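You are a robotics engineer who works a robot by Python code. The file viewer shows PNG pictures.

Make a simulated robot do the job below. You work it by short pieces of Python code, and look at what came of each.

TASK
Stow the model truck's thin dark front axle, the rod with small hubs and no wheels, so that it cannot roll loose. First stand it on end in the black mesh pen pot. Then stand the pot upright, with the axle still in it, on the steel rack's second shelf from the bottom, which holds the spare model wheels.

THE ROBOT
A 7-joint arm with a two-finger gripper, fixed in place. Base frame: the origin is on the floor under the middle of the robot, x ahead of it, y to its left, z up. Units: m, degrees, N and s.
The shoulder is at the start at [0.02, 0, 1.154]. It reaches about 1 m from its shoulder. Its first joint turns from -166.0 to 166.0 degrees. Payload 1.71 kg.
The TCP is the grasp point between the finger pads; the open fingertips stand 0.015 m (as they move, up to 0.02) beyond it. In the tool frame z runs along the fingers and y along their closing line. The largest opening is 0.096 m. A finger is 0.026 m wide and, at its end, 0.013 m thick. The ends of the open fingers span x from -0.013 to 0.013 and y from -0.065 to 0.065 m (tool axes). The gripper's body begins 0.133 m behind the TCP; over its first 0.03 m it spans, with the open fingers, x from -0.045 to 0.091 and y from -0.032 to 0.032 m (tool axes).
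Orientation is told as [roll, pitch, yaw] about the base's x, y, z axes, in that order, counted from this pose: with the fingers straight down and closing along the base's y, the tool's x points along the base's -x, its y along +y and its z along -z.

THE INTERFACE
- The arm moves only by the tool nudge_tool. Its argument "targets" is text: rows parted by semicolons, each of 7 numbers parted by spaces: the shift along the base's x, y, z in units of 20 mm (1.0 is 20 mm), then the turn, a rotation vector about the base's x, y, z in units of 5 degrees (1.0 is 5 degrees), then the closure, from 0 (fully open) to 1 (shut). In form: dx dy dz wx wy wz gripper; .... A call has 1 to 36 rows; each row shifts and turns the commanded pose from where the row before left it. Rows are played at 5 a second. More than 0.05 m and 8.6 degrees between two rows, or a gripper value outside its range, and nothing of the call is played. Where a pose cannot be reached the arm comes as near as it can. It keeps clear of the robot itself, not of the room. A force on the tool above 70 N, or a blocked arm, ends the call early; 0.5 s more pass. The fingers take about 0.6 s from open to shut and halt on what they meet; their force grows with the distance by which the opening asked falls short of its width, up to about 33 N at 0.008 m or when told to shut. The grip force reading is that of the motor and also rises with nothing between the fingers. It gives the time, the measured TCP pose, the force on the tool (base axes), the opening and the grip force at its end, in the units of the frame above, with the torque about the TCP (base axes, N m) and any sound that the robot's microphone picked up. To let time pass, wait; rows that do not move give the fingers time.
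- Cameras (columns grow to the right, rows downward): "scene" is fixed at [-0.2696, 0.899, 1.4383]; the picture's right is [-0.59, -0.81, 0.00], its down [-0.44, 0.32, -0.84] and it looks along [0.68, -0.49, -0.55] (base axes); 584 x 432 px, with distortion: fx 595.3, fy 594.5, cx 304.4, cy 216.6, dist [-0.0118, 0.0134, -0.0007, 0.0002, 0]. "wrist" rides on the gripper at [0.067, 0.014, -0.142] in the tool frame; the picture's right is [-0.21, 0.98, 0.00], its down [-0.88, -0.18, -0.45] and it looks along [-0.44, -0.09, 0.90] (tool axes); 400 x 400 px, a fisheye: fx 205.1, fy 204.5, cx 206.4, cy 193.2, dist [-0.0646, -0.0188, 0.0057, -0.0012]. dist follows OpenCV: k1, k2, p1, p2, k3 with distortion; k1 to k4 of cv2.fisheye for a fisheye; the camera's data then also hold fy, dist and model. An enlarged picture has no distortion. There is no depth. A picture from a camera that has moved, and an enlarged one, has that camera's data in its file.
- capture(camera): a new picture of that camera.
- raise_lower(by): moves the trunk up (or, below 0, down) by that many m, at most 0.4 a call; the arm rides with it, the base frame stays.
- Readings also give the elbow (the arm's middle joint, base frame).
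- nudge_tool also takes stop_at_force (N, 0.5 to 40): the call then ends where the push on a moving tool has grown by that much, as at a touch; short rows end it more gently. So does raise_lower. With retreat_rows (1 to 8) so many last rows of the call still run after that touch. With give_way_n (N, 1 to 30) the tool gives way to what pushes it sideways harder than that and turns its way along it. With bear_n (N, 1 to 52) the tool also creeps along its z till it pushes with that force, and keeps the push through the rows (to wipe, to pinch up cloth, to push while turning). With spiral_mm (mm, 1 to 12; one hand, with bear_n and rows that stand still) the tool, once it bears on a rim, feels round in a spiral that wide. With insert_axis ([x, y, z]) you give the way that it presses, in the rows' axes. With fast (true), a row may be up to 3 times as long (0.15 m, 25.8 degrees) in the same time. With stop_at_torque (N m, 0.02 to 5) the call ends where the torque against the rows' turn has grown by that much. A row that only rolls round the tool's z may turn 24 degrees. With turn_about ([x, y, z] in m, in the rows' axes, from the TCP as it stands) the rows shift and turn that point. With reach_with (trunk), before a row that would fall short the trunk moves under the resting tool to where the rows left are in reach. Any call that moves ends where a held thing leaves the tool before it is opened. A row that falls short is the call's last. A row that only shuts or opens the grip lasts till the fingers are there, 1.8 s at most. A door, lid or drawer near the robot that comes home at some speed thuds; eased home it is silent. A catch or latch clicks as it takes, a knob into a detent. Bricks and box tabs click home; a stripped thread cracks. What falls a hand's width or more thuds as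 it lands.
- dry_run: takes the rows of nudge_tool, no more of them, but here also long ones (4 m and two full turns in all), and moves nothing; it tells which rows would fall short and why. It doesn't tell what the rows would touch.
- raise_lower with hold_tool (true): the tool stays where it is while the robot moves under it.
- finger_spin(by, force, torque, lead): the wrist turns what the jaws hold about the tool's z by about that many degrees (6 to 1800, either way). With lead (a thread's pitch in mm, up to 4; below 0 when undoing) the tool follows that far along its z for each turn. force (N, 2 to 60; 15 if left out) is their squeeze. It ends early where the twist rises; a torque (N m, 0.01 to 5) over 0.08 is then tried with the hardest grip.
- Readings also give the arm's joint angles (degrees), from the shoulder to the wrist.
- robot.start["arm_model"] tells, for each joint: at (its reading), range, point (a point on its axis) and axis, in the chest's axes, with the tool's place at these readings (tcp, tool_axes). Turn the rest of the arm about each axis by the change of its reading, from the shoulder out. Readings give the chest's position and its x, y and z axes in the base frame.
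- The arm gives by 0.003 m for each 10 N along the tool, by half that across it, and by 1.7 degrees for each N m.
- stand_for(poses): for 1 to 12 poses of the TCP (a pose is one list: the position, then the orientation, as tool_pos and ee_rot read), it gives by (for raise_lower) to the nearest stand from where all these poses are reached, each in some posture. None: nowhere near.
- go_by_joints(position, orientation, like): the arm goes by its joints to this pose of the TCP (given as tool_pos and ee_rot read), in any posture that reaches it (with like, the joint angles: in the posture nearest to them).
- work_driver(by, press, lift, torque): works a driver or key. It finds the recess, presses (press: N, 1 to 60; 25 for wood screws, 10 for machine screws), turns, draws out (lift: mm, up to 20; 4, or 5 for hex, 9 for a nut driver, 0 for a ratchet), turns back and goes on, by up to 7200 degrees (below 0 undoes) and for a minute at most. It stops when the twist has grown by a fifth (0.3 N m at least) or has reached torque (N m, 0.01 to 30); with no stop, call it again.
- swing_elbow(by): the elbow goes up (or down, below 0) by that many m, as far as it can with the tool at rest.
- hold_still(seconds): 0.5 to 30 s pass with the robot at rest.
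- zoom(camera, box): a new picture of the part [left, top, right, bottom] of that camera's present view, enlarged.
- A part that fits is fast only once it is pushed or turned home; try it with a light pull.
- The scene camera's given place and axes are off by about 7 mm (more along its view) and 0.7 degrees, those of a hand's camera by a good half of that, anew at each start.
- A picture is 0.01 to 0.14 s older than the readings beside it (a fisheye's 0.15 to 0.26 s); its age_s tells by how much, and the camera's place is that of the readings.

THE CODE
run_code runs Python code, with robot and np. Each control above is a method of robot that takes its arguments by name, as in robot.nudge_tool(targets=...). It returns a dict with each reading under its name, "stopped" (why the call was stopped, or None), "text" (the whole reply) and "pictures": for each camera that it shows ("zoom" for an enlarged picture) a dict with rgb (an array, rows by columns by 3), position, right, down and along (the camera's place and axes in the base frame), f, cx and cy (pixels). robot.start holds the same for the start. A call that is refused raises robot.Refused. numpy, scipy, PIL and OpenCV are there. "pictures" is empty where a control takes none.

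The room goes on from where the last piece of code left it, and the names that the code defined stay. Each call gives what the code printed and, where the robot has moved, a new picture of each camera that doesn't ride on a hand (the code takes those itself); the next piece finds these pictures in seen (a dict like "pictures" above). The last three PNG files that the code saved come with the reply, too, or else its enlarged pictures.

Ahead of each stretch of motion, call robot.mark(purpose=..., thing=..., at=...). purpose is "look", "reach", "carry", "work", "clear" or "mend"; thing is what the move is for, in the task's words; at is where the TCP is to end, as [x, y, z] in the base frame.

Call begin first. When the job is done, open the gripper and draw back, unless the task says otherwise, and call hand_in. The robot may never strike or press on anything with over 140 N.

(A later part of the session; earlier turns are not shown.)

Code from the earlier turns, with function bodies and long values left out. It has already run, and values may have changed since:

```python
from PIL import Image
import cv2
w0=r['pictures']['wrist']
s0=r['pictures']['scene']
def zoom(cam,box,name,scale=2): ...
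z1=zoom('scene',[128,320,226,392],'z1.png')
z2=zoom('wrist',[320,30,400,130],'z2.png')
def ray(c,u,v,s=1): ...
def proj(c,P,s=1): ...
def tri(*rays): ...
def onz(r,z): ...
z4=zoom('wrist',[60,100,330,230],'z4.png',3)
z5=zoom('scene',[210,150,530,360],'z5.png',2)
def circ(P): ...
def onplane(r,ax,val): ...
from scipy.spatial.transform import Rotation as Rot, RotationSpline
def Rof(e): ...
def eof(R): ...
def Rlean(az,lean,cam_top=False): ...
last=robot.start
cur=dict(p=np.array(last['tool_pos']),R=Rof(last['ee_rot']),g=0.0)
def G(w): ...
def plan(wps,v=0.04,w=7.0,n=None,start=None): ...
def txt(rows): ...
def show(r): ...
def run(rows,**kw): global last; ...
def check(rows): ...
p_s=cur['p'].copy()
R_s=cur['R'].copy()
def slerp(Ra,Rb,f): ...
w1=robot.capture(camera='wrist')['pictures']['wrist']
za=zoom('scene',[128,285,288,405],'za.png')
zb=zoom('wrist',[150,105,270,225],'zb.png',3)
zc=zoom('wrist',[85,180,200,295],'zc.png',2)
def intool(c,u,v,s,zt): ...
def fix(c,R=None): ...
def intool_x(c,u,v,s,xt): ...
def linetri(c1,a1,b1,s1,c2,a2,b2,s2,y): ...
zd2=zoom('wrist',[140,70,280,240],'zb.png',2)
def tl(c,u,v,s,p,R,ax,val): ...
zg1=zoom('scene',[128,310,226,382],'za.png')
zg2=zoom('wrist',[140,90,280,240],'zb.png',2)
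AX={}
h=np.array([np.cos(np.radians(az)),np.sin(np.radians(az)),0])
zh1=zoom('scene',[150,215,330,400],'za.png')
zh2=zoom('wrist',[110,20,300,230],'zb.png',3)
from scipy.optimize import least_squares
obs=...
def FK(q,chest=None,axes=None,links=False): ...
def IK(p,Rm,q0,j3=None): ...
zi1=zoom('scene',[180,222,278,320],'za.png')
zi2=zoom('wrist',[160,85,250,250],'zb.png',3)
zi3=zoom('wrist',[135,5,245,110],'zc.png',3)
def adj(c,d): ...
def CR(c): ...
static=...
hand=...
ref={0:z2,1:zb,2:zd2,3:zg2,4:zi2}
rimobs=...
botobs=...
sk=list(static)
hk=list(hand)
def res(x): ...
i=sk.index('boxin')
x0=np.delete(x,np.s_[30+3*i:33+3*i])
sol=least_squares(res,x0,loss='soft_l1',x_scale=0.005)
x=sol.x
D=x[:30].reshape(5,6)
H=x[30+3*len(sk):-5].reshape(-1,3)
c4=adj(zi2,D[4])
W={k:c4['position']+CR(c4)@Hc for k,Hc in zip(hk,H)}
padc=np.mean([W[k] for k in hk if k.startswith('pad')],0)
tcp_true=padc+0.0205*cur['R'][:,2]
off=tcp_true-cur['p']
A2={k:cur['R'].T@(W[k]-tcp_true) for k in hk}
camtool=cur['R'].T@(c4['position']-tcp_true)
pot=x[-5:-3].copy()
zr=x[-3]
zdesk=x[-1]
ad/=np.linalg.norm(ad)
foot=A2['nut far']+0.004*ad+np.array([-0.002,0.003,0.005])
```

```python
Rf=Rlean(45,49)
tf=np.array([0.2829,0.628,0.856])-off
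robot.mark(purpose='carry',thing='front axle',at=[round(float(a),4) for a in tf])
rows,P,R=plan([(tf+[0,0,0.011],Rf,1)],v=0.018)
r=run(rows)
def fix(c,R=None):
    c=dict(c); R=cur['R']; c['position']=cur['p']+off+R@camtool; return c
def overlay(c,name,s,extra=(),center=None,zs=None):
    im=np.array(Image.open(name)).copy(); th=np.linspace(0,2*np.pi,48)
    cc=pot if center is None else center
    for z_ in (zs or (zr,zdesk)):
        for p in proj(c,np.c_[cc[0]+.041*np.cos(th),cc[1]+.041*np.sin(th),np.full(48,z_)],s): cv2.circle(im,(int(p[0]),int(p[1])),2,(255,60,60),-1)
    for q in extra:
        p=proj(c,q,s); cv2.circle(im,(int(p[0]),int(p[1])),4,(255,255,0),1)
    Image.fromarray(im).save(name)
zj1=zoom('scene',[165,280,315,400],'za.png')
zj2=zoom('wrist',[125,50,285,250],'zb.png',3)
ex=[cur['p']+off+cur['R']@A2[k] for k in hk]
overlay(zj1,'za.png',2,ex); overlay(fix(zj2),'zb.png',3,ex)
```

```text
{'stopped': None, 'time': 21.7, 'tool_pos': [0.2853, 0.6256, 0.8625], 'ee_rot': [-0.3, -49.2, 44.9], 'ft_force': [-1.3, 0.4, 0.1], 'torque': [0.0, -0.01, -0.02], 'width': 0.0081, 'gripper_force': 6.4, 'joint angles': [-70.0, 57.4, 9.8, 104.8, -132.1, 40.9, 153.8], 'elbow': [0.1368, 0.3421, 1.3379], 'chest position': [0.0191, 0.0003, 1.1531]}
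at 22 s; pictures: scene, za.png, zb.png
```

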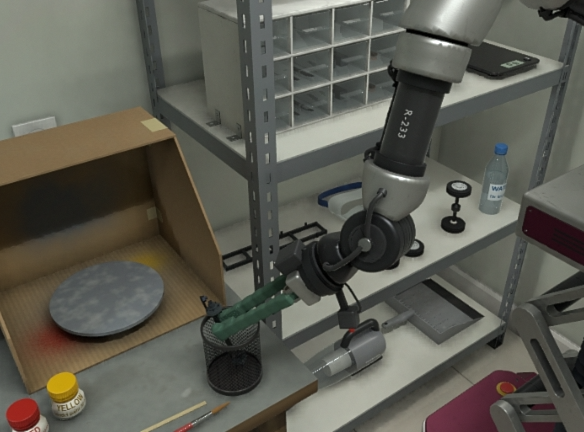

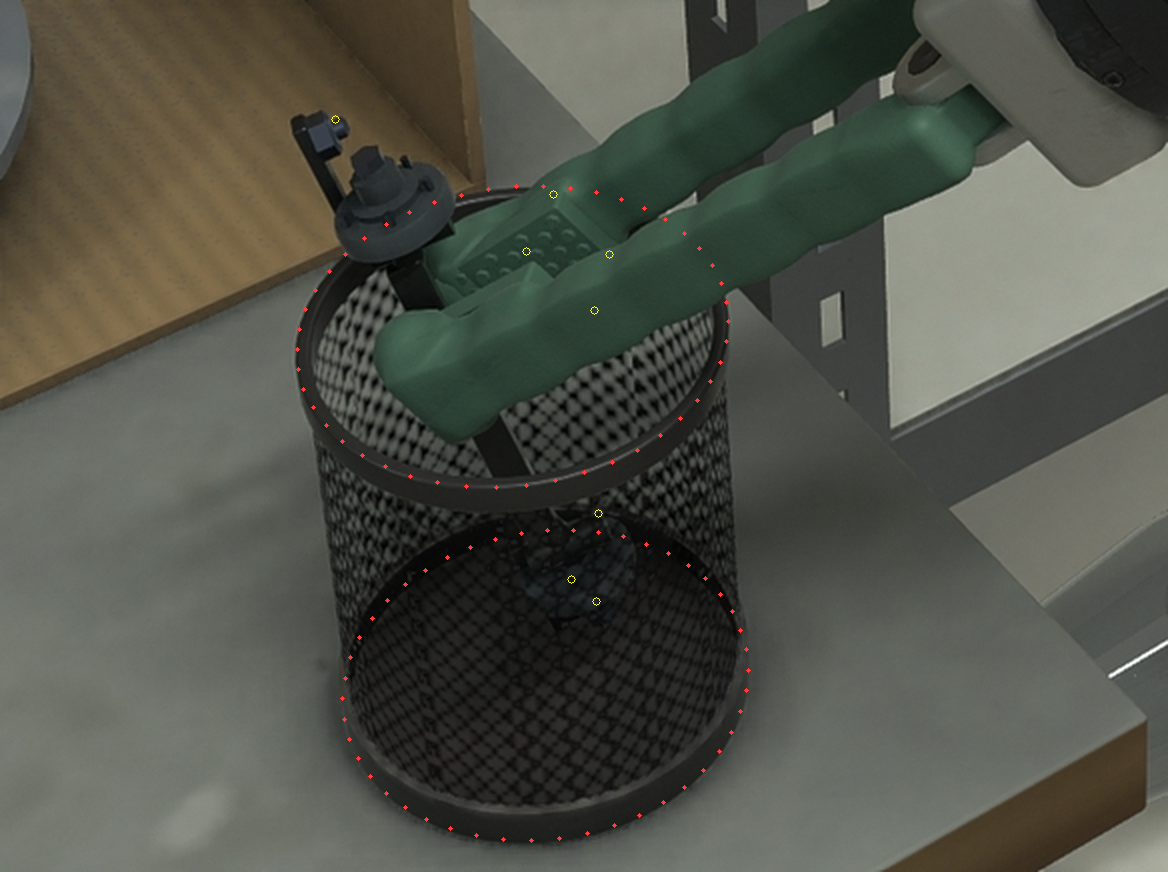

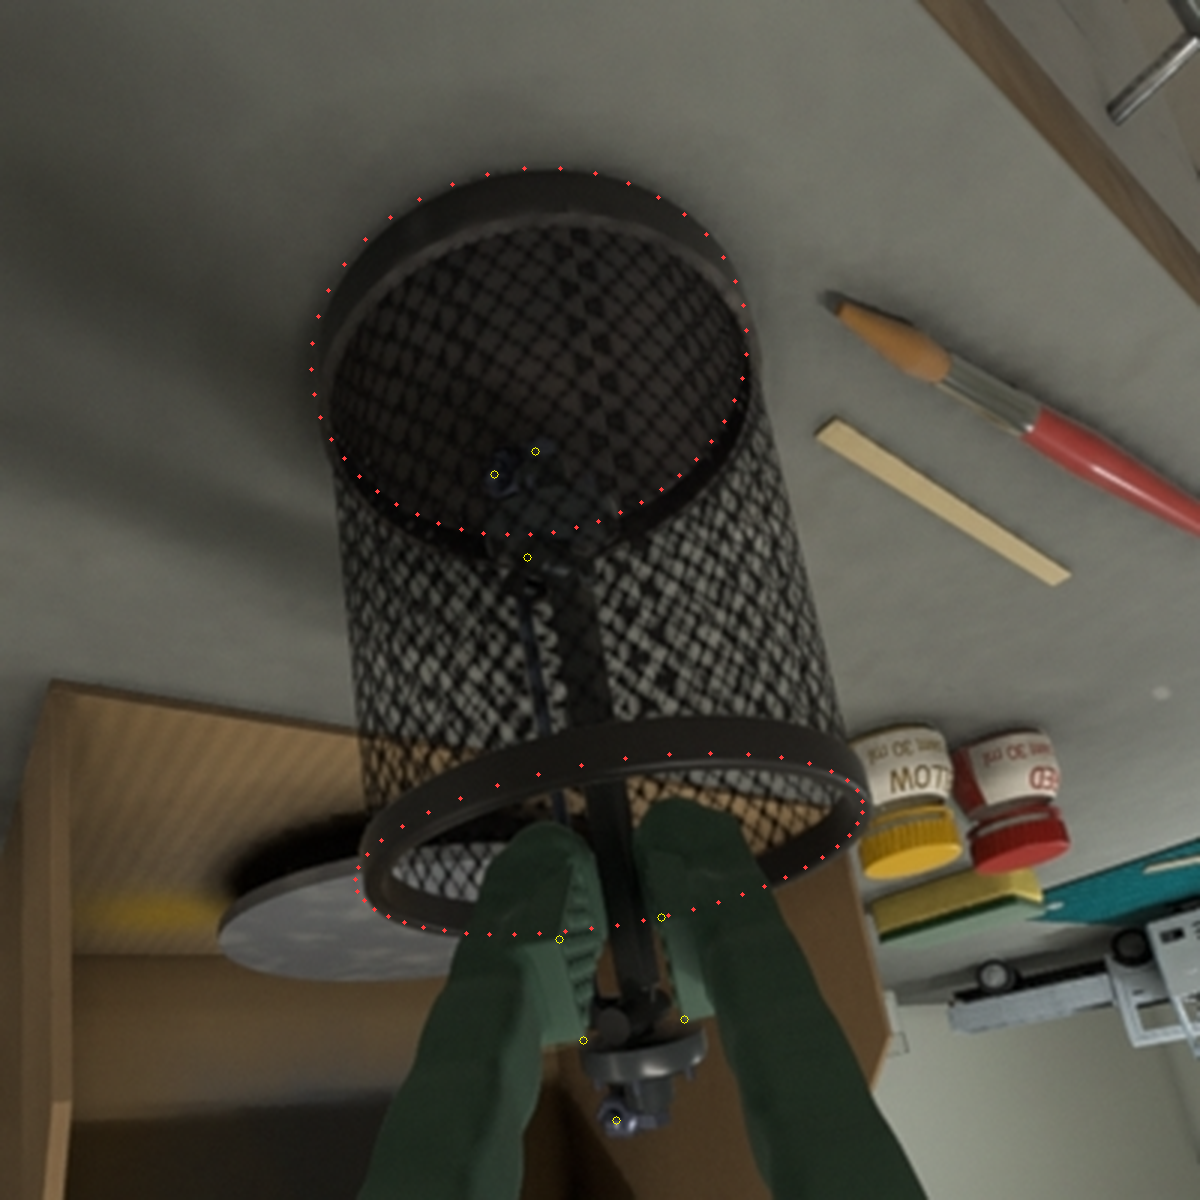

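```python
rows=np.array([[0,0,-0.15,0,0,0,1]]*2+[[0,0,-0.05,0,0,0,1]]*8)
r=run(rows,stop_at_force=2)
zj1=zoom('scene',[165,280,315,400],'za.png')
zj2=zoom('wrist',[125,50,285,250],'zb.png',3)
ex=[cur['p']+off+cur['R']@A2[k] for k in hk]
overlay(zj1,'za.png',2,ex); overlay(fix(zj2),'zb.png',3,ex)
```

```text
{'stopped': "stopped in row 6: the force on the tool changed by as much as was asked; the commanded pose now lies on the row's line, as far along as the tool got", 'time': 23.3, 'tool_pos': [0.2853, 0.6256, 0.8562], 'ee_rot': [-0.2, -49.2, 44.9], 'ft_force': [-0.4, -0.2, -0.8], 'torque': [-0.03, 0.0, 0.04], 'width': 0.0077, 'gripper_force': 7.0, 'joint angles': [-68.8, 58.5, 11.5, 104.4, -132.5, 42.3, 153.0], 'elbow': [0.146, 0.3393, 1.3307], 'chest position': [0.0188, 0.0002, 1.1523]}
at 23 s; pictures: scene, za.png, zb.png
```

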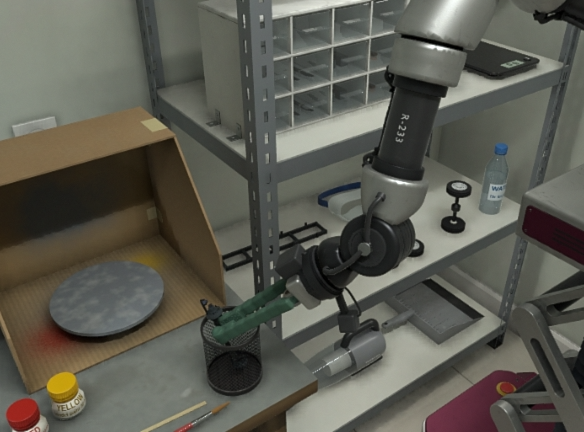

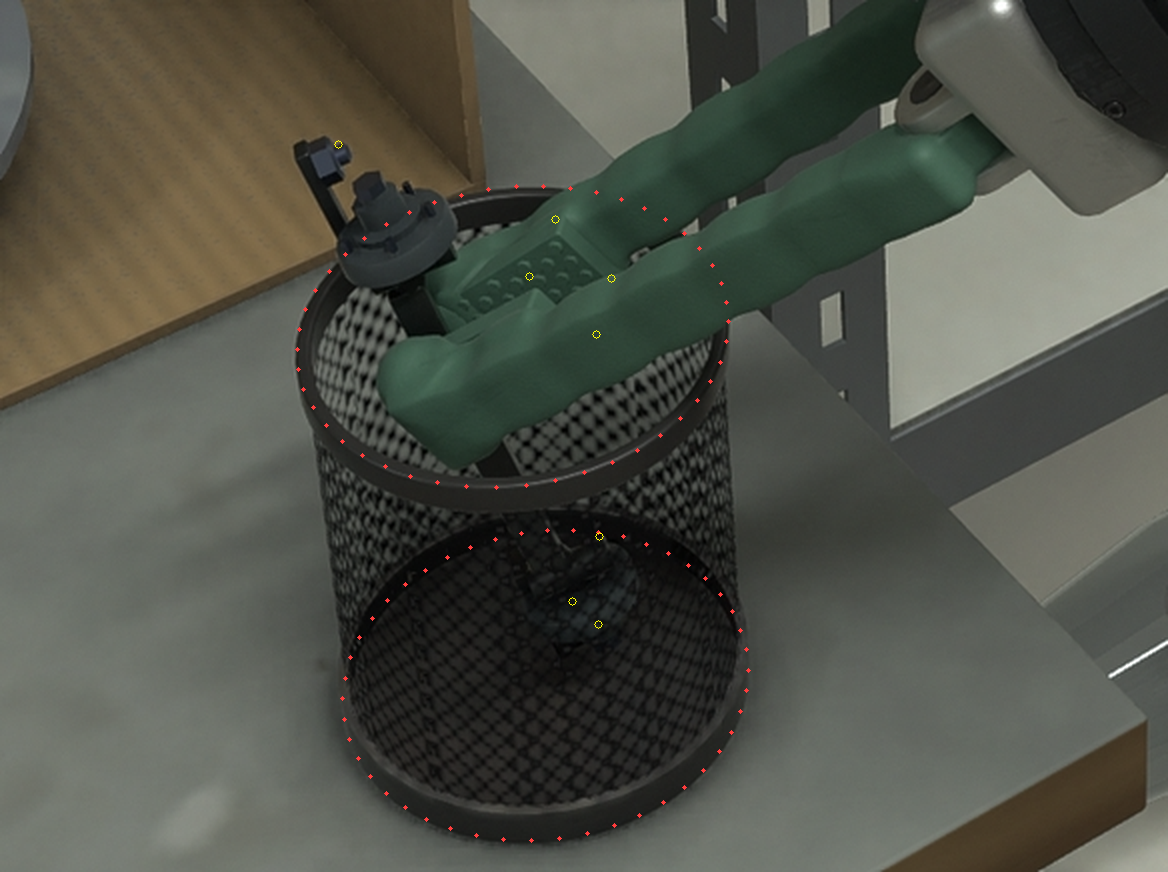

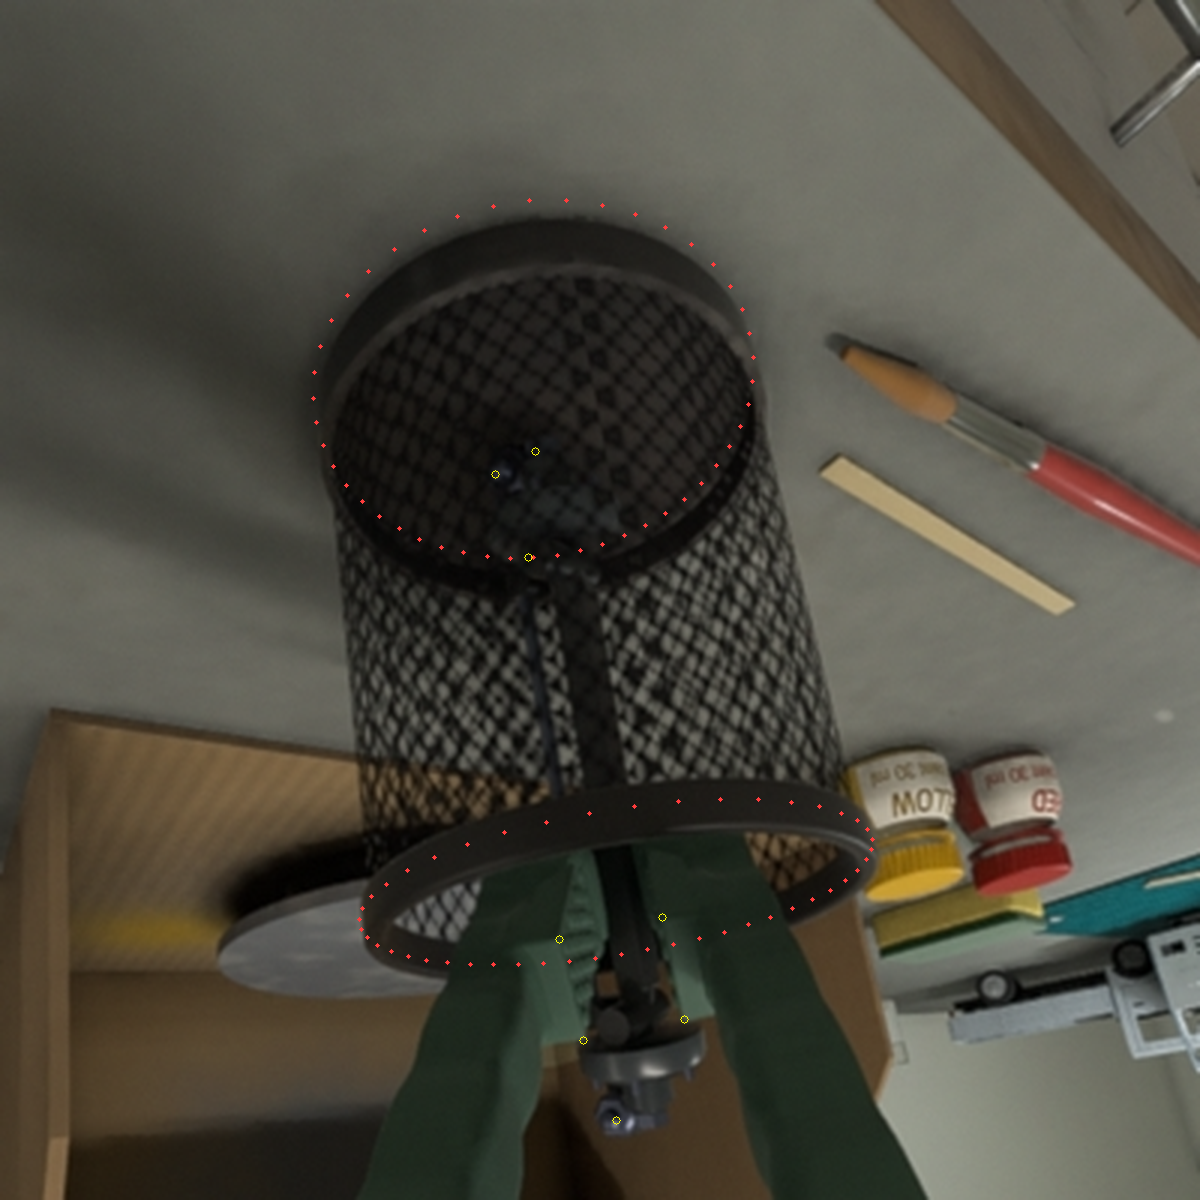

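```python
Rp=Rlean(40,60)
p0=cur['p'].copy()
back=p0-0.040*h+[0,0,0.034]
robot.mark(purpose='clear',thing='front axle',at=[round(float(a),4) for a in back])
g1=G(0.018)
st=dict(cur); st['g']=g1
rows,P,R=plan([(p0-0.012*h+[0,0,0.011],cur['R'],g1),(p0-0.028*h+[0,0,0.027],slerp(cur['R'],Rp,0.3),g1),(back,slerp(cur['R'],Rp,0.7),G(0.06))],v=0.009,w=3,start=st)
rows=np.vstack([[[0,0,0,0,0,0,g1]]*2,rows])
print(np.c_[P[1:]-p0,rows[2:,6]])
r=run(rows)
zk1=zoom('scene',[165,280,315,400],'za.png')
zk2=zoom('wrist',[125,50,285,250],'zb.png',3)
ex=[cur['p']+off+cur['R']@A2[k] for k in hk if k.startswith('pad')]
overlay(zk1,'za.png',2); overlay(fix(zk2),'zb.png',3)
print(r['text'])
```

```text
[[-0.0008 -0.0008  0.001   0.8125]
 [-0.0031 -0.0031  0.0039  0.8125]
 [-0.0069 -0.0069  0.0089  0.8125]
 [-0.0114 -0.0114  0.0152  0.8125]
 [-0.0157 -0.0157  0.0218  0.8125]
 [-0.0203 -0.0203  0.0275  0.8098]
 [-0.0246 -0.0246  0.0314  0.6255]
 [-0.0273 -0.0273  0.0334  0.4389]
 [-0.0283 -0.0283  0.034   0.375 ]]
{'stopped': None, 'time': 26.6, 'tool_pos': [0.2577, 0.5987, 0.8904], 'ee_rot': [-0.7, -56.7, 42.1], 'ft_force': [1.0, 1.1, -0.7], 'torque': [0.01, -0.03, 0.01], 'width': 0.0601, 'gripper_force': 0.0, 'joint angles': [-72.0, 55.8, 13.4, 113.0, -131.8, 56.4, 159.5], 'elbow': [0.1219, 0.3415, 1.3475], 'chest position': [0.0185, 0.0003, 1.1523]}
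time: 26.6
tool_pos: [0.2577, 0.5987, 0.8904]
ee_rot: [-0.7, -56.7, 42.1]
ft_force: [1.0, 1.1, -0.7]
torque: [0.01, -0.03, 0.01]
width: 0.0601
gripper_force: 0.0
joint angles: [-72.0, 55.8, 13.4, 113.0, -131.8, 56.4, 159.5]
elbow: [0.1219, 0.3415, 1.3475]
joints allow a turn about the tool's z of: [70.0, -80.0]
trunk travel left (down, up): [-0.233, 0.153]
chest position: [0.0185, 0.0003, 1.1523]
chest axes: [[0.9999, 0.0, -0.0166], [0.0, 1.0, -0.0001], [0.0166, 0.0001, 0.9999]]
at 27 s; pictures: scene, za.png, zb.png
```

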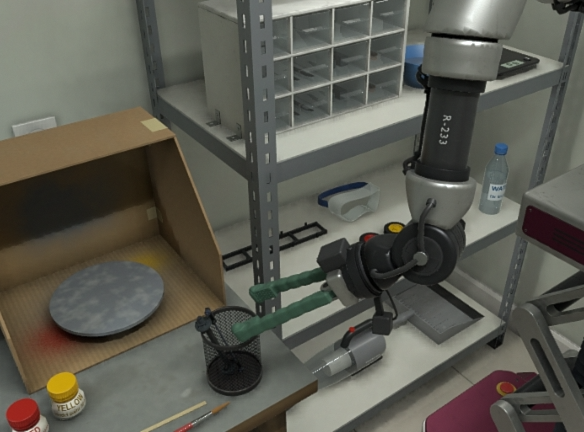

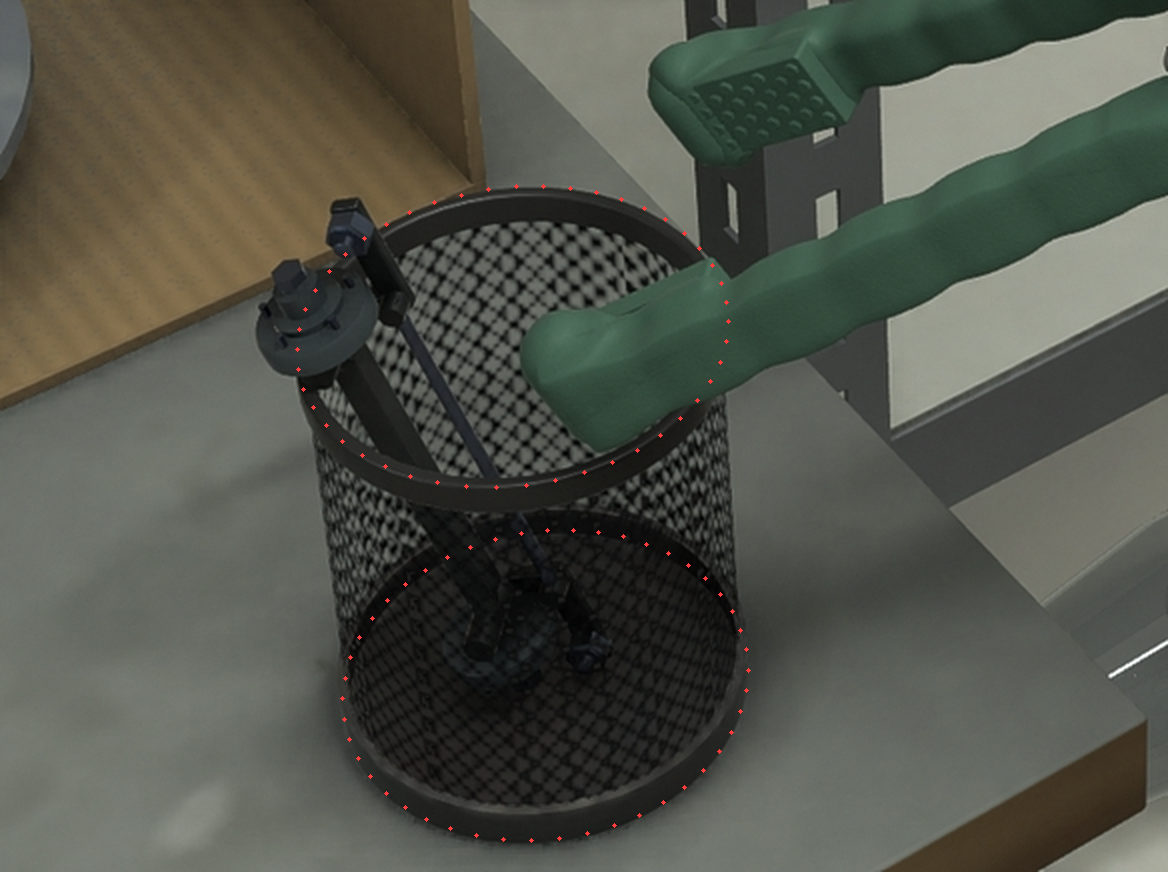

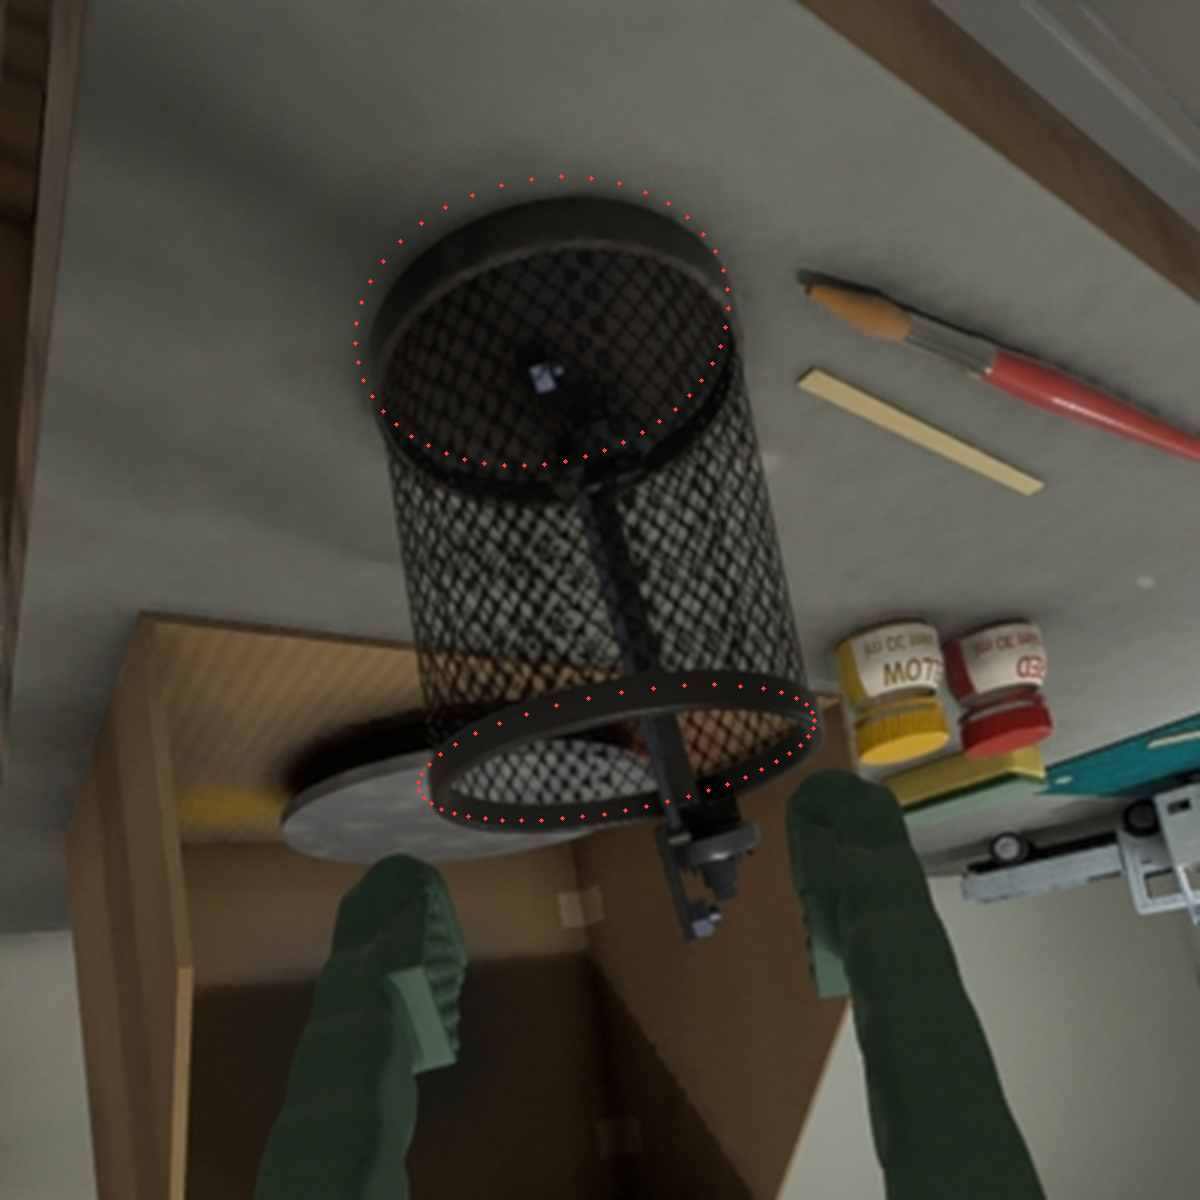

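```python
def fitoff(c,s,rim,bot,pts=()):
    c=fix(c)
    def f(d):
        cc=adj(c,np.r_[d,0,0,0]); e=[]
        th=np.linspace(0,2*np.pi,1440)
        for z_,pp in ((zr,rim),(zdesk,bot)):
            U=proj(cc,np.c_[pot[0]+.041*np.cos(th),pot[1]+.041*np.sin(th),np.full(len(th),z_)],s)
            e+= [cv2.pointPolygonTest(U.astype(np.float32),(float(p[0]),float(p[1])),True) for p in pp]
        for Pw,uv in pts: e+=list(proj(cc,Pw,s)-uv)
        return e
    so=least_squares(f,np.zeros(3)+1e-3,diff_step=0.05); print(np.round(so.fun,1)); return so.x
S=dict(zip(sk,x[30:30+3*len(sk)].reshape(-1,3)))
d=fitoff(zk2,3,[(431,785),(480,823),(560,829),(824,725),(780,772)],[(385,305),(450,236),(580,197),(680,222),(722,265)],[(S['stick'],(804,376)),(S['brush'],(808,293)),(S['yel'],(905,742)),(S['red'],(1010,738))])
print(d); off=off+d; print('off',off)
# shelf geometry
for n,a,b in [('w1',(645,441),(670,637)),('w2',(737,396),(595,652)),('yel',(678,336),(597,720)),('red',(589,377),(666,706))]:
    print(n,tri(ray(z5,*a,2),ray(z4,*b,3)))
for y in (0.3,0.0): print('shelf2 front edge',linetri(z5,(268,740),(1118,308),2,z4,(300,657),(960,513),3,y),'shelf3 top edge',linetri(s0,(556,324),(1120,135),2,z4,(20,878),(1190,657),3,y),'shelf3 lower',linetri(s0,(556,363),(1115,168),2,z4,(20,846),(1190,618),3,y))
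for n,uv in [('frame a',(62,492)),('frame b',(428,355)),('goggles',(520,312)),('w1 front',(640,488)),('red',(585,421)),('post',(266,738))]: print(n,onz(ray(z5,*uv,2),0.53))
Rp=Rlean(38,60); hp=np.array([np.cos(np.radians(38)),np.sin(np.radians(38)),0])
tg=np.r_[pot,0.832]+0.001*hp-off
Rs=Rlean(-15,60)
wA=[(tg-0.036*hp+[0,0,0.036],Rp,0),(tg-0.022*hp+[0,0,0.012],Rp,0),(tg,Rp,0)]
wB=[(tg+[0.003,-0.008,0.04],Rp,1),([0.335,0.50,0.885],Rlean(18,60),1),([0.385,0.37,0.835],Rlean(-3,60),1),([0.42,0.305,0.72],Rlean(-13,60),1),([0.49,0.275,0.65],Rs,1),([0.58,0.25,0.625],Rs,1)]
rows,P,R=plan(wA+wB,v=0.035); check(rows)
q0=np.array(last['joint angles'])
for p,Rm,_ in wA[-1:]+wB+[([0.58,0.25,0.595],Rs,1)]:
  for j3 in (13,30):
    q,e=IK(np.array(p),Rm,q0,j3); pts=FK(q,links=True)[2]; print(np.round(p,3),q.round(0),round(e,2),'elbow',pts[3],'fore',pts[4],'wrist',pts[5])
```

```text
[-4.2 -0.1 -3.3 -2.8 -0.8  1.5  0.8 -1.5 -2.3 -0.5  2.7 -1.1  2.3 -4.8
 -1.6  5.5 -2.4  3. ]
[-0.0018 -0.0038 -0.001 ]
off [-0.0034 -0.0009  0.0046]
w1 (array([0.5645, 0.0423, 0.547 ]), [0.0003, 0.0003])
w2 (array([ 0.5632, -0.0427,  0.5495]), [0.0002, 0.0002])
yel (array([ 0.6445, -0.0632,  0.547 ]), [0.0001, 0.0001])
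red (array([0.6461, 0.0199, 0.5436]), [0.001, 0.001])
shelf2 front edge [0.5045 0.3    0.5196] shelf3 top edge [0.5067 0.3    0.9467] shelf3 lower [0.5036 0.3    0.9093]
shelf2 front edge [0.5057 0.     0.5173] shelf3 top edge [0.506 0.    0.948] shelf3 lower [0.5044 0.     0.908 ]
frame a [0.7682 0.3813 0.53  ]
frame b [0.7513 0.0839 0.53  ]
goggles [ 0.7555 -0.0071  0.53  ]
w1 front [0.5439 0.0644 0.53  ]
red [0.6226 0.0444 0.53  ]
post [0.498  0.3995 0.53  ]
24 rows; max step 0.04231172804256434 6.79213461225903
every row is in reach
[0.286 0.628 0.827] [ -70.   68.   13.  100. -134.   58.  160.] 0.0 elbow [0.1455 0.3663 1.2698] fore [0.1422 0.4305 1.175 ] wrist [0.1104 0.491  0.9559]
[0.286 0.628 0.827] [ -57.   72.   30.  100. -139.   69.  148.] 0.0 elbow [0.2161 0.3421 1.2422] fore [0.1943 0.4127 1.1546] wrist [0.1104 0.491  0.9559]
[0.289 0.62  0.867] [ -69.   62.   13.  105. -133.   57.  159.] 0.0 elbow [0.1444 0.3523 1.3078] fore [0.1422 0.4184 1.2142] wrist [0.1134 0.483  0.9959]
[0.289 0.62  0.867] [ -57.   67.   30.  105. -137.   67.  148.] 0.0 elbow [0.214  0.3303 1.2821] fore [0.1931 0.4023 1.1953] wrist [0.1134 0.483  0.9959]
[0.335 0.5   0.885] [ -66.   58.   13.  115. -119.   65.  166.] 0.0 elbow [0.1585 0.3326 1.3366] fore [0.1555 0.3887 1.2367] wrist [0.1233 0.4311 1.0136]
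[0.335 0.5   0.885] [ -52.   62.   30.  115. -124.   78.  158.] 0.0 elbow [0.2306 0.3068 1.3108] fore [0.2073 0.3702 1.2182] wrist [0.1233 0.4311 1.0136]
[0.385 0.37  0.835] [ -52.   66.   21.  117. -113.   77.  172.] 5.03 elbow [0.2461 0.3076 1.2859] fore [0.233  0.3559 1.1828] wrist [0.1655 0.387  0.9657]
[0.385 0.37  0.835] [ -44.   69.   30.  118. -118.   87.  170.] 0.0 elbow [0.2871 0.2824 1.2636] fore [0.2614 0.3361 1.1656] wrist [0.1627 0.3816 0.9636]
[0.42  0.305 0.72 ] [ -36.   86.   29.  107. -123.   90.  172.] 4.88 elbow [0.3343 0.2539 1.1457] fore [0.3119 0.3054 1.0457] wrist [0.2068 0.3586 0.8488]
[0.42  0.305 0.72 ] [ -34.   87.   31.  108. -125.   93.  172.] 0.24 elbow [0.3425 0.243  1.1373] fore [0.3166 0.2964 1.0392] wrist [0.2033 0.3551 0.8486]
[0.49  0.275 0.65 ] [ -35.   92.   19.   94. -127.   79.  172.] 2.12 elbow [0.3398 0.2411 1.099 ] fore [0.3405 0.2864 0.9936] wrist [0.2765 0.3343 0.7786]
[0.49  0.275 0.65 ] [ -26.   97.   30.   94. -136.   88.  165.] 0.0 elbow [0.3678 0.189  1.072 ] fore [0.3609 0.2469 0.9733] wrist [0.275  0.3325 0.7786]
[0.58  0.25  0.625] [ -31.   95.   13.   82. -130.   68.  168.] 0.0 elbow [0.3545 0.2146 1.08  ] fore [0.3806 0.2573 0.9769] wrist [0.365  0.3075 0.7536]
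[0.58  0.25  0.625] [ -18.  100.   30.   82. -143.   79.  156.] 0.0 elbow [0.384  0.1409 1.0488] fore [0.4033 0.2006 0.9529] wrist [0.365  0.3075 0.7536]
[0.58  0.25  0.595] [ -32.  100.   13.   76. -130.   67.  167.] 0.0 elbow [0.3476 0.2127 1.0492] fore [0.3761 0.2555 0.9467] wrist [0.365  0.3075 0.7236]
[0.58  0.25  0.595] [ -19.  104.   30.   76. -144.   77.  155.] 0.0 elbow [0.374  0.1423 1.0201] fore [0.3967 0.2007 0.9241] wrist [0.365  0.3075 0.7236]
at 27 s; pictures: scene
```

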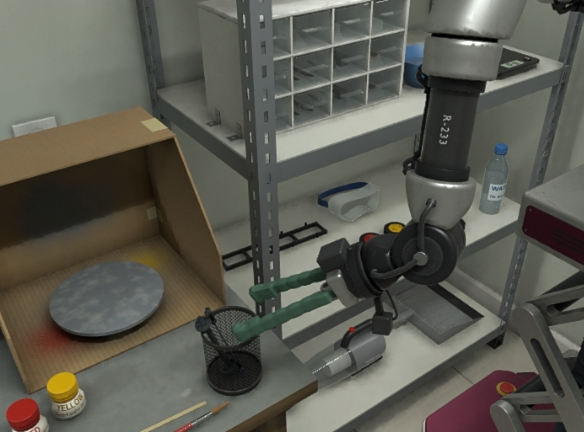

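```python
robot.mark(purpose='reach',thing='black mesh pen pot',at=[round(float(a),4) for a in tg])
wA=[(tg-0.040*hp+[0,0,0.040],Rp,0),(tg-0.028*hp+[0,0,0.013],Rp,0),(tg,Rp,0)]
st=dict(cur); st['g']=0
rows,P,R=plan(wA,v=0.012,w=3,start=st)
r=run(rows)
zl1=zoom('scene',[165,280,315,400],'za.png')
zl2=zoom('wrist',[105,70,305,280],'zb.png',3)
overlay(zl1,'za.png',2); overlay(fix(zl2),'zb.png',3)
print(tg)
```

```text
{'stopped': None, 'time': 28.9, 'tool_pos': [0.2859, 0.628, 0.8265], 'ee_rot': [0.5, -59.8, 37.5], 'ft_force': [-0.9, 0.1, 0.3], 'torque': [-0.01, 0.01, -0.01], 'width': 0.096, 'gripper_force': 0.1, 'joint angles': [-72.6, 67.2, 11.5, 100.8, -132.2, 58.9, 160.9], 'elbow': [0.1279, 0.3714, 1.2717], 'chest position': [0.0185, 0.0003, 1.1519]}
[0.2857 0.6281 0.8274]
at 29 s; pictures: scene, za.png, zb.png
```

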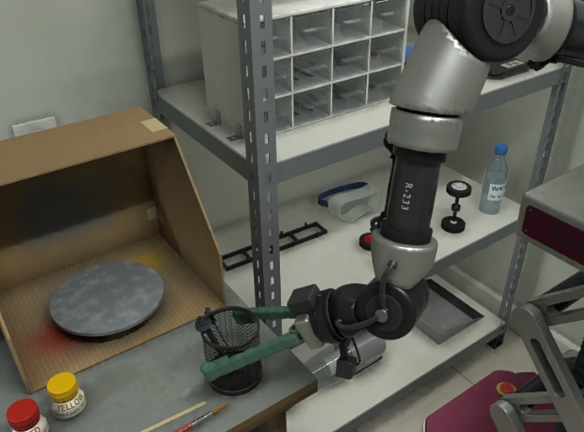

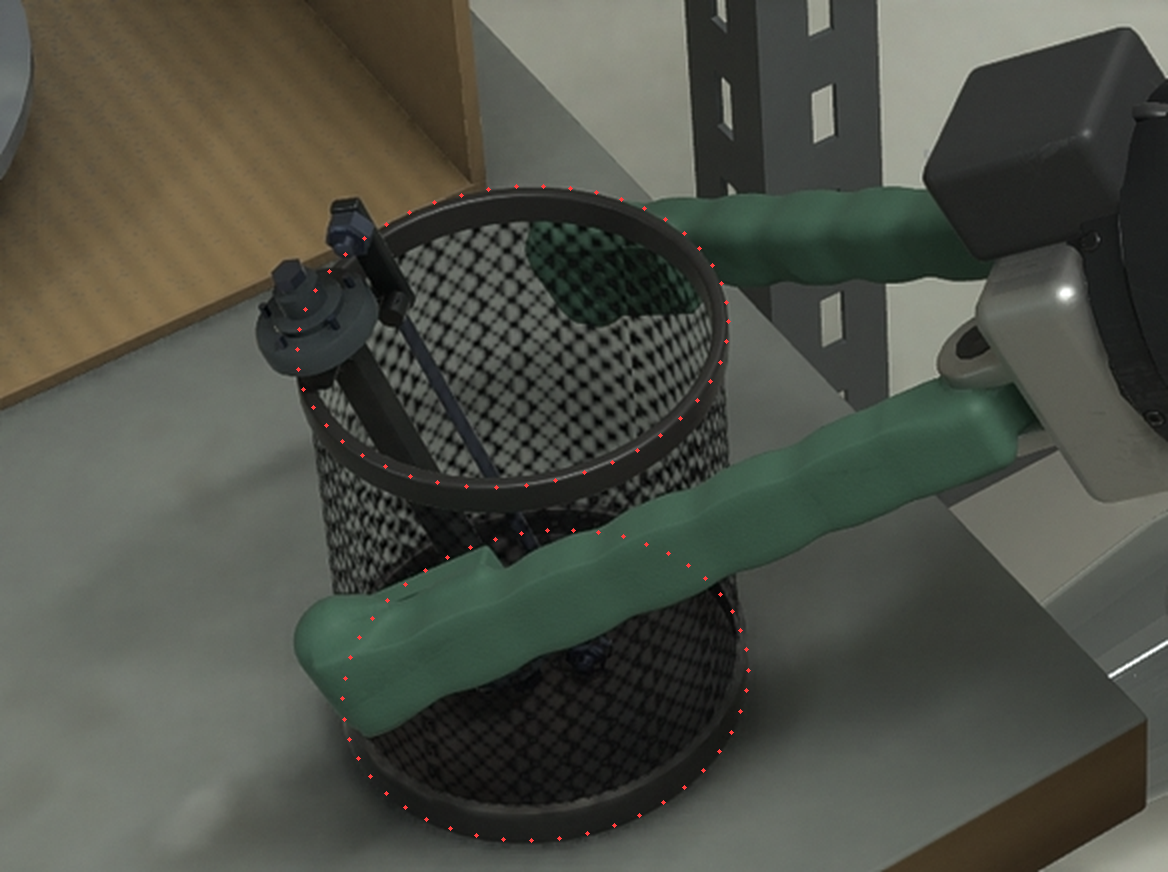

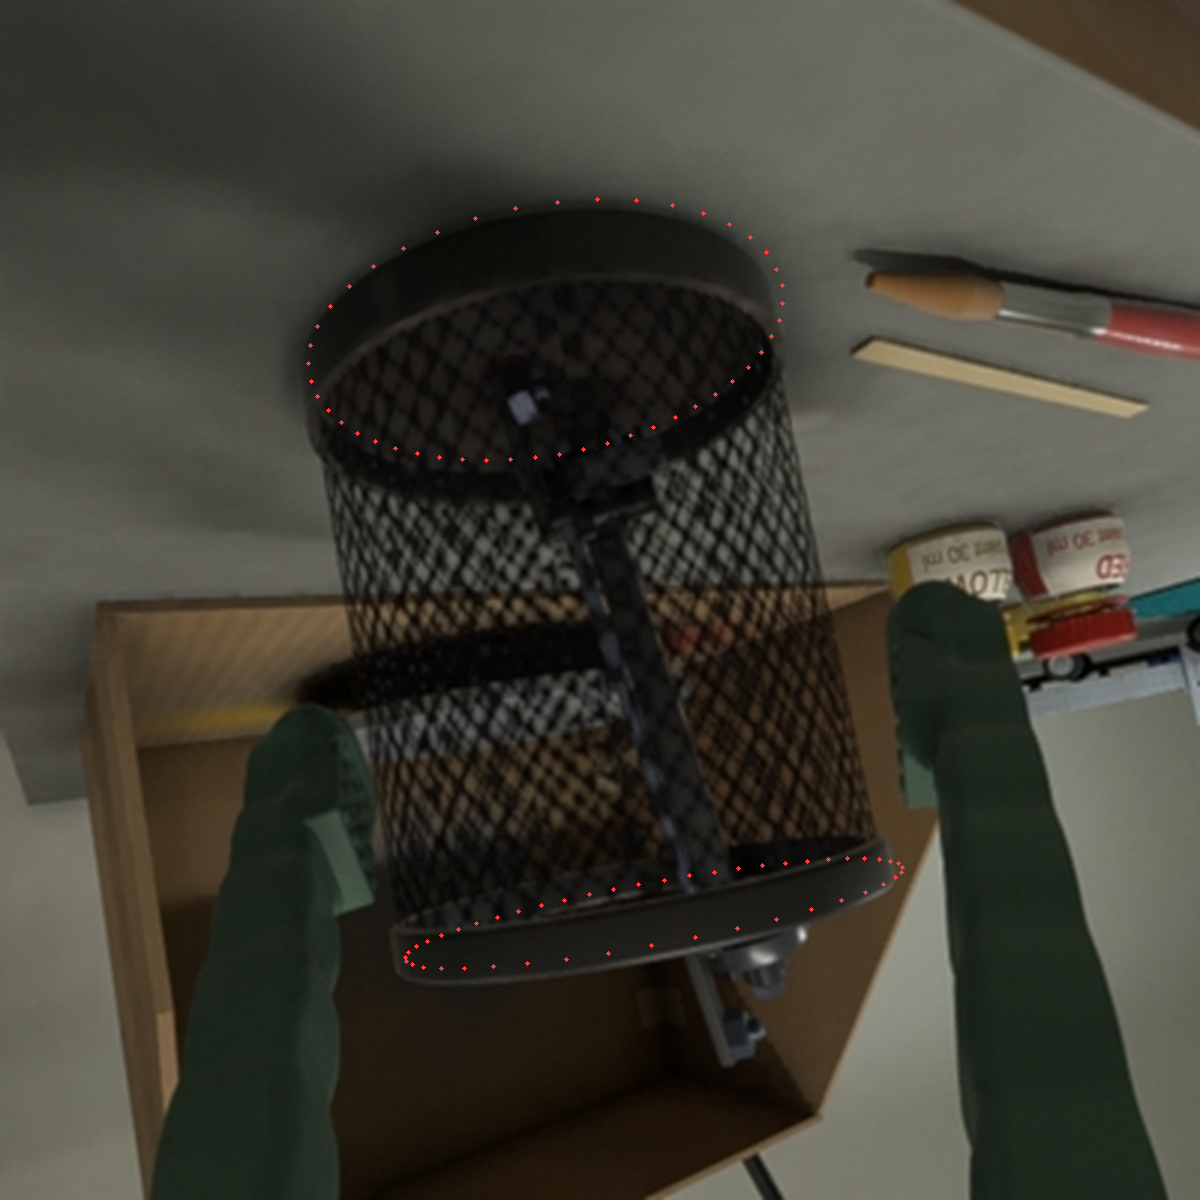

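```python
gp=G(0.072)
sh=-0.0015*cur['R'][:,1]/0.02
rows=np.array([[*sh,0,0,0,G(0.087)],[0,0,0,0,0,0,G(0.079)],[0,0,0,0,0,0,gp],[0,0,0,0,0,0,gp]])
r=run(rows); print(r.get('mean force'))
zl1=zoom('scene',[165,280,315,400],'za.png')
zl2=zoom('wrist',[105,70,305,280],'zb.png',3)
overlay(zl1,'za.png',2); overlay(fix(zl2),'zb.png',3)
```

```text
{'stopped': None, 'time': 30.0, 'tool_pos': [0.2875, 0.6267, 0.8267], 'ee_rot': [0.9, -60.2, 37.2], 'ft_force': [-0.4, -0.2, 0.7], 'torque': [0.03, -0.01, -0.01], 'width': 0.0852, 'gripper_force': 32.6, 'joint angles': [-72.4, 67.3, 11.5, 101.2, -133.0, 59.4, 161.6], 'elbow': [0.1282, 0.3695, 1.2728], 'chest position': [0.0184, 0.0003, 1.1519]}
[0.13, -0.16, 0.01]
at 30 s; pictures: scene, za.png, zb.png
```

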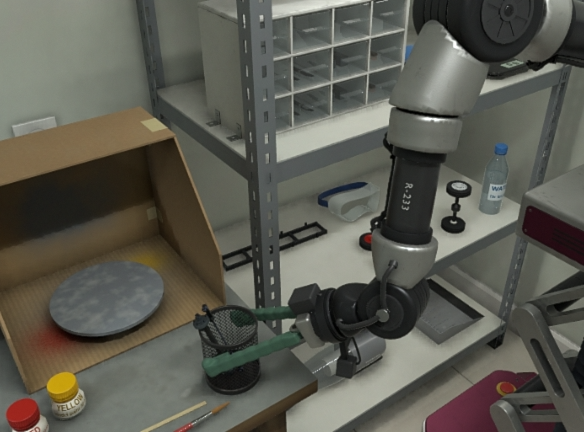

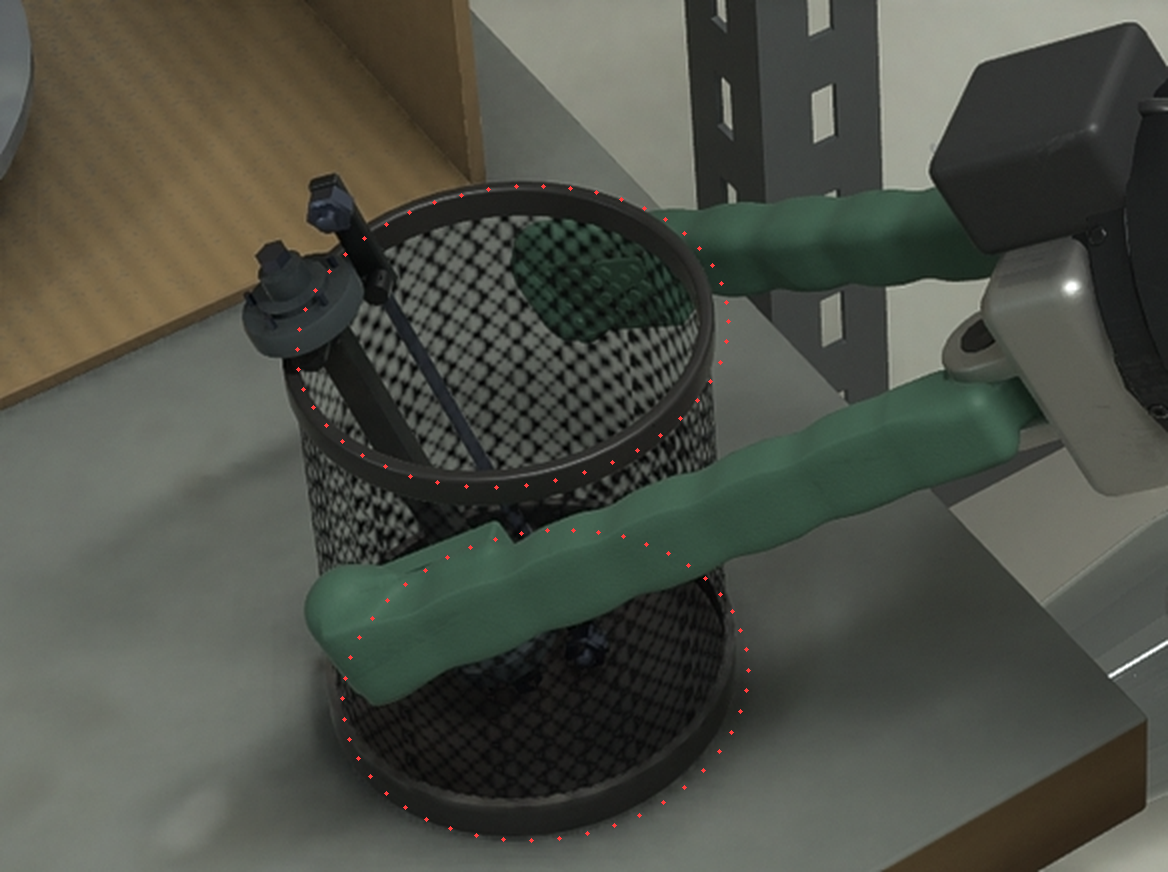

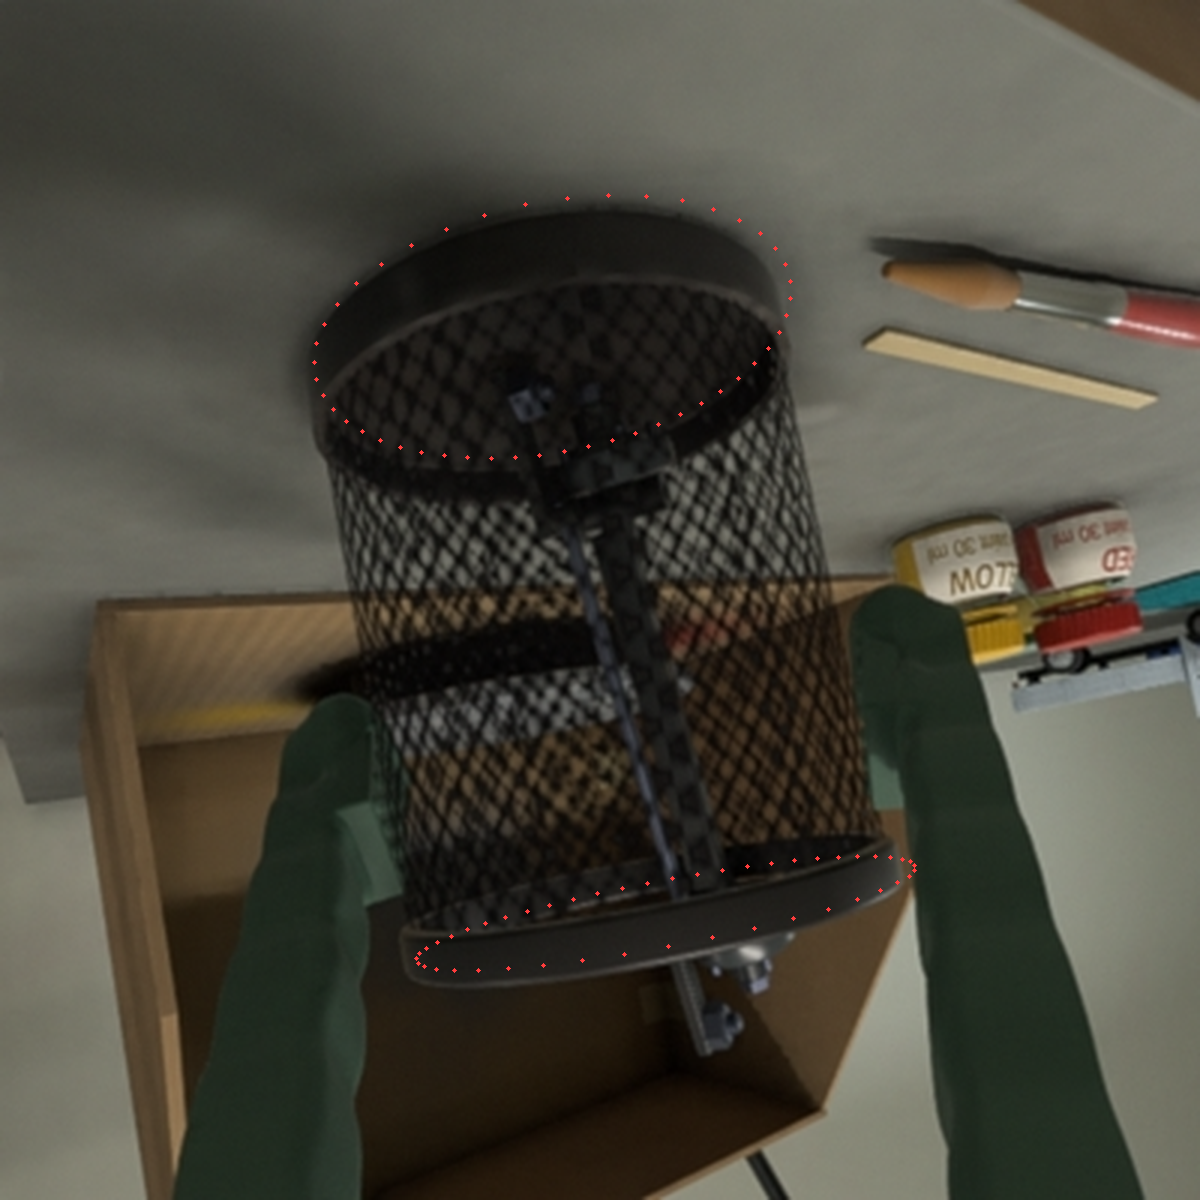

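```python
Rgr=cur['R'].copy(); pgr=cur['p'].copy()
def Ry(az): return Rot.from_euler('z',az-37.2,degrees=True).as_matrix()@Rgr
robot.mark(purpose='carry',thing='pen pot with the axle',at=[0.59,0.245,0.592])
rows,P,R=plan([(pgr+[0.002,-0.004,0.032],Rgr,gp)],v=0.014)
r=run(rows)
zm1=zoom('scene',[165,270,315,390],'za.png')
zm2=zoom('wrist',[105,70,305,280],'zb.png',3)
```

```text
{'stopped': None, 'time': 31.5, 'tool_pos': [0.2883, 0.6231, 0.8586], 'ee_rot': [0.1, -60.3, 37.9], 'ft_force': [0.2, -0.1, -2.3], 'torque': [0.02, 0.03, 0.0], 'width': 0.0852, 'gripper_force': 32.9, 'joint angles': [-72.6, 62.9, 11.0, 104.1, -131.6, 58.1, 160.5], 'elbow': [0.1255, 0.3611, 1.302], 'chest position': [0.0185, 0.0004, 1.1518]}
at 31 s; pictures: scene, za.png, zb.png
```

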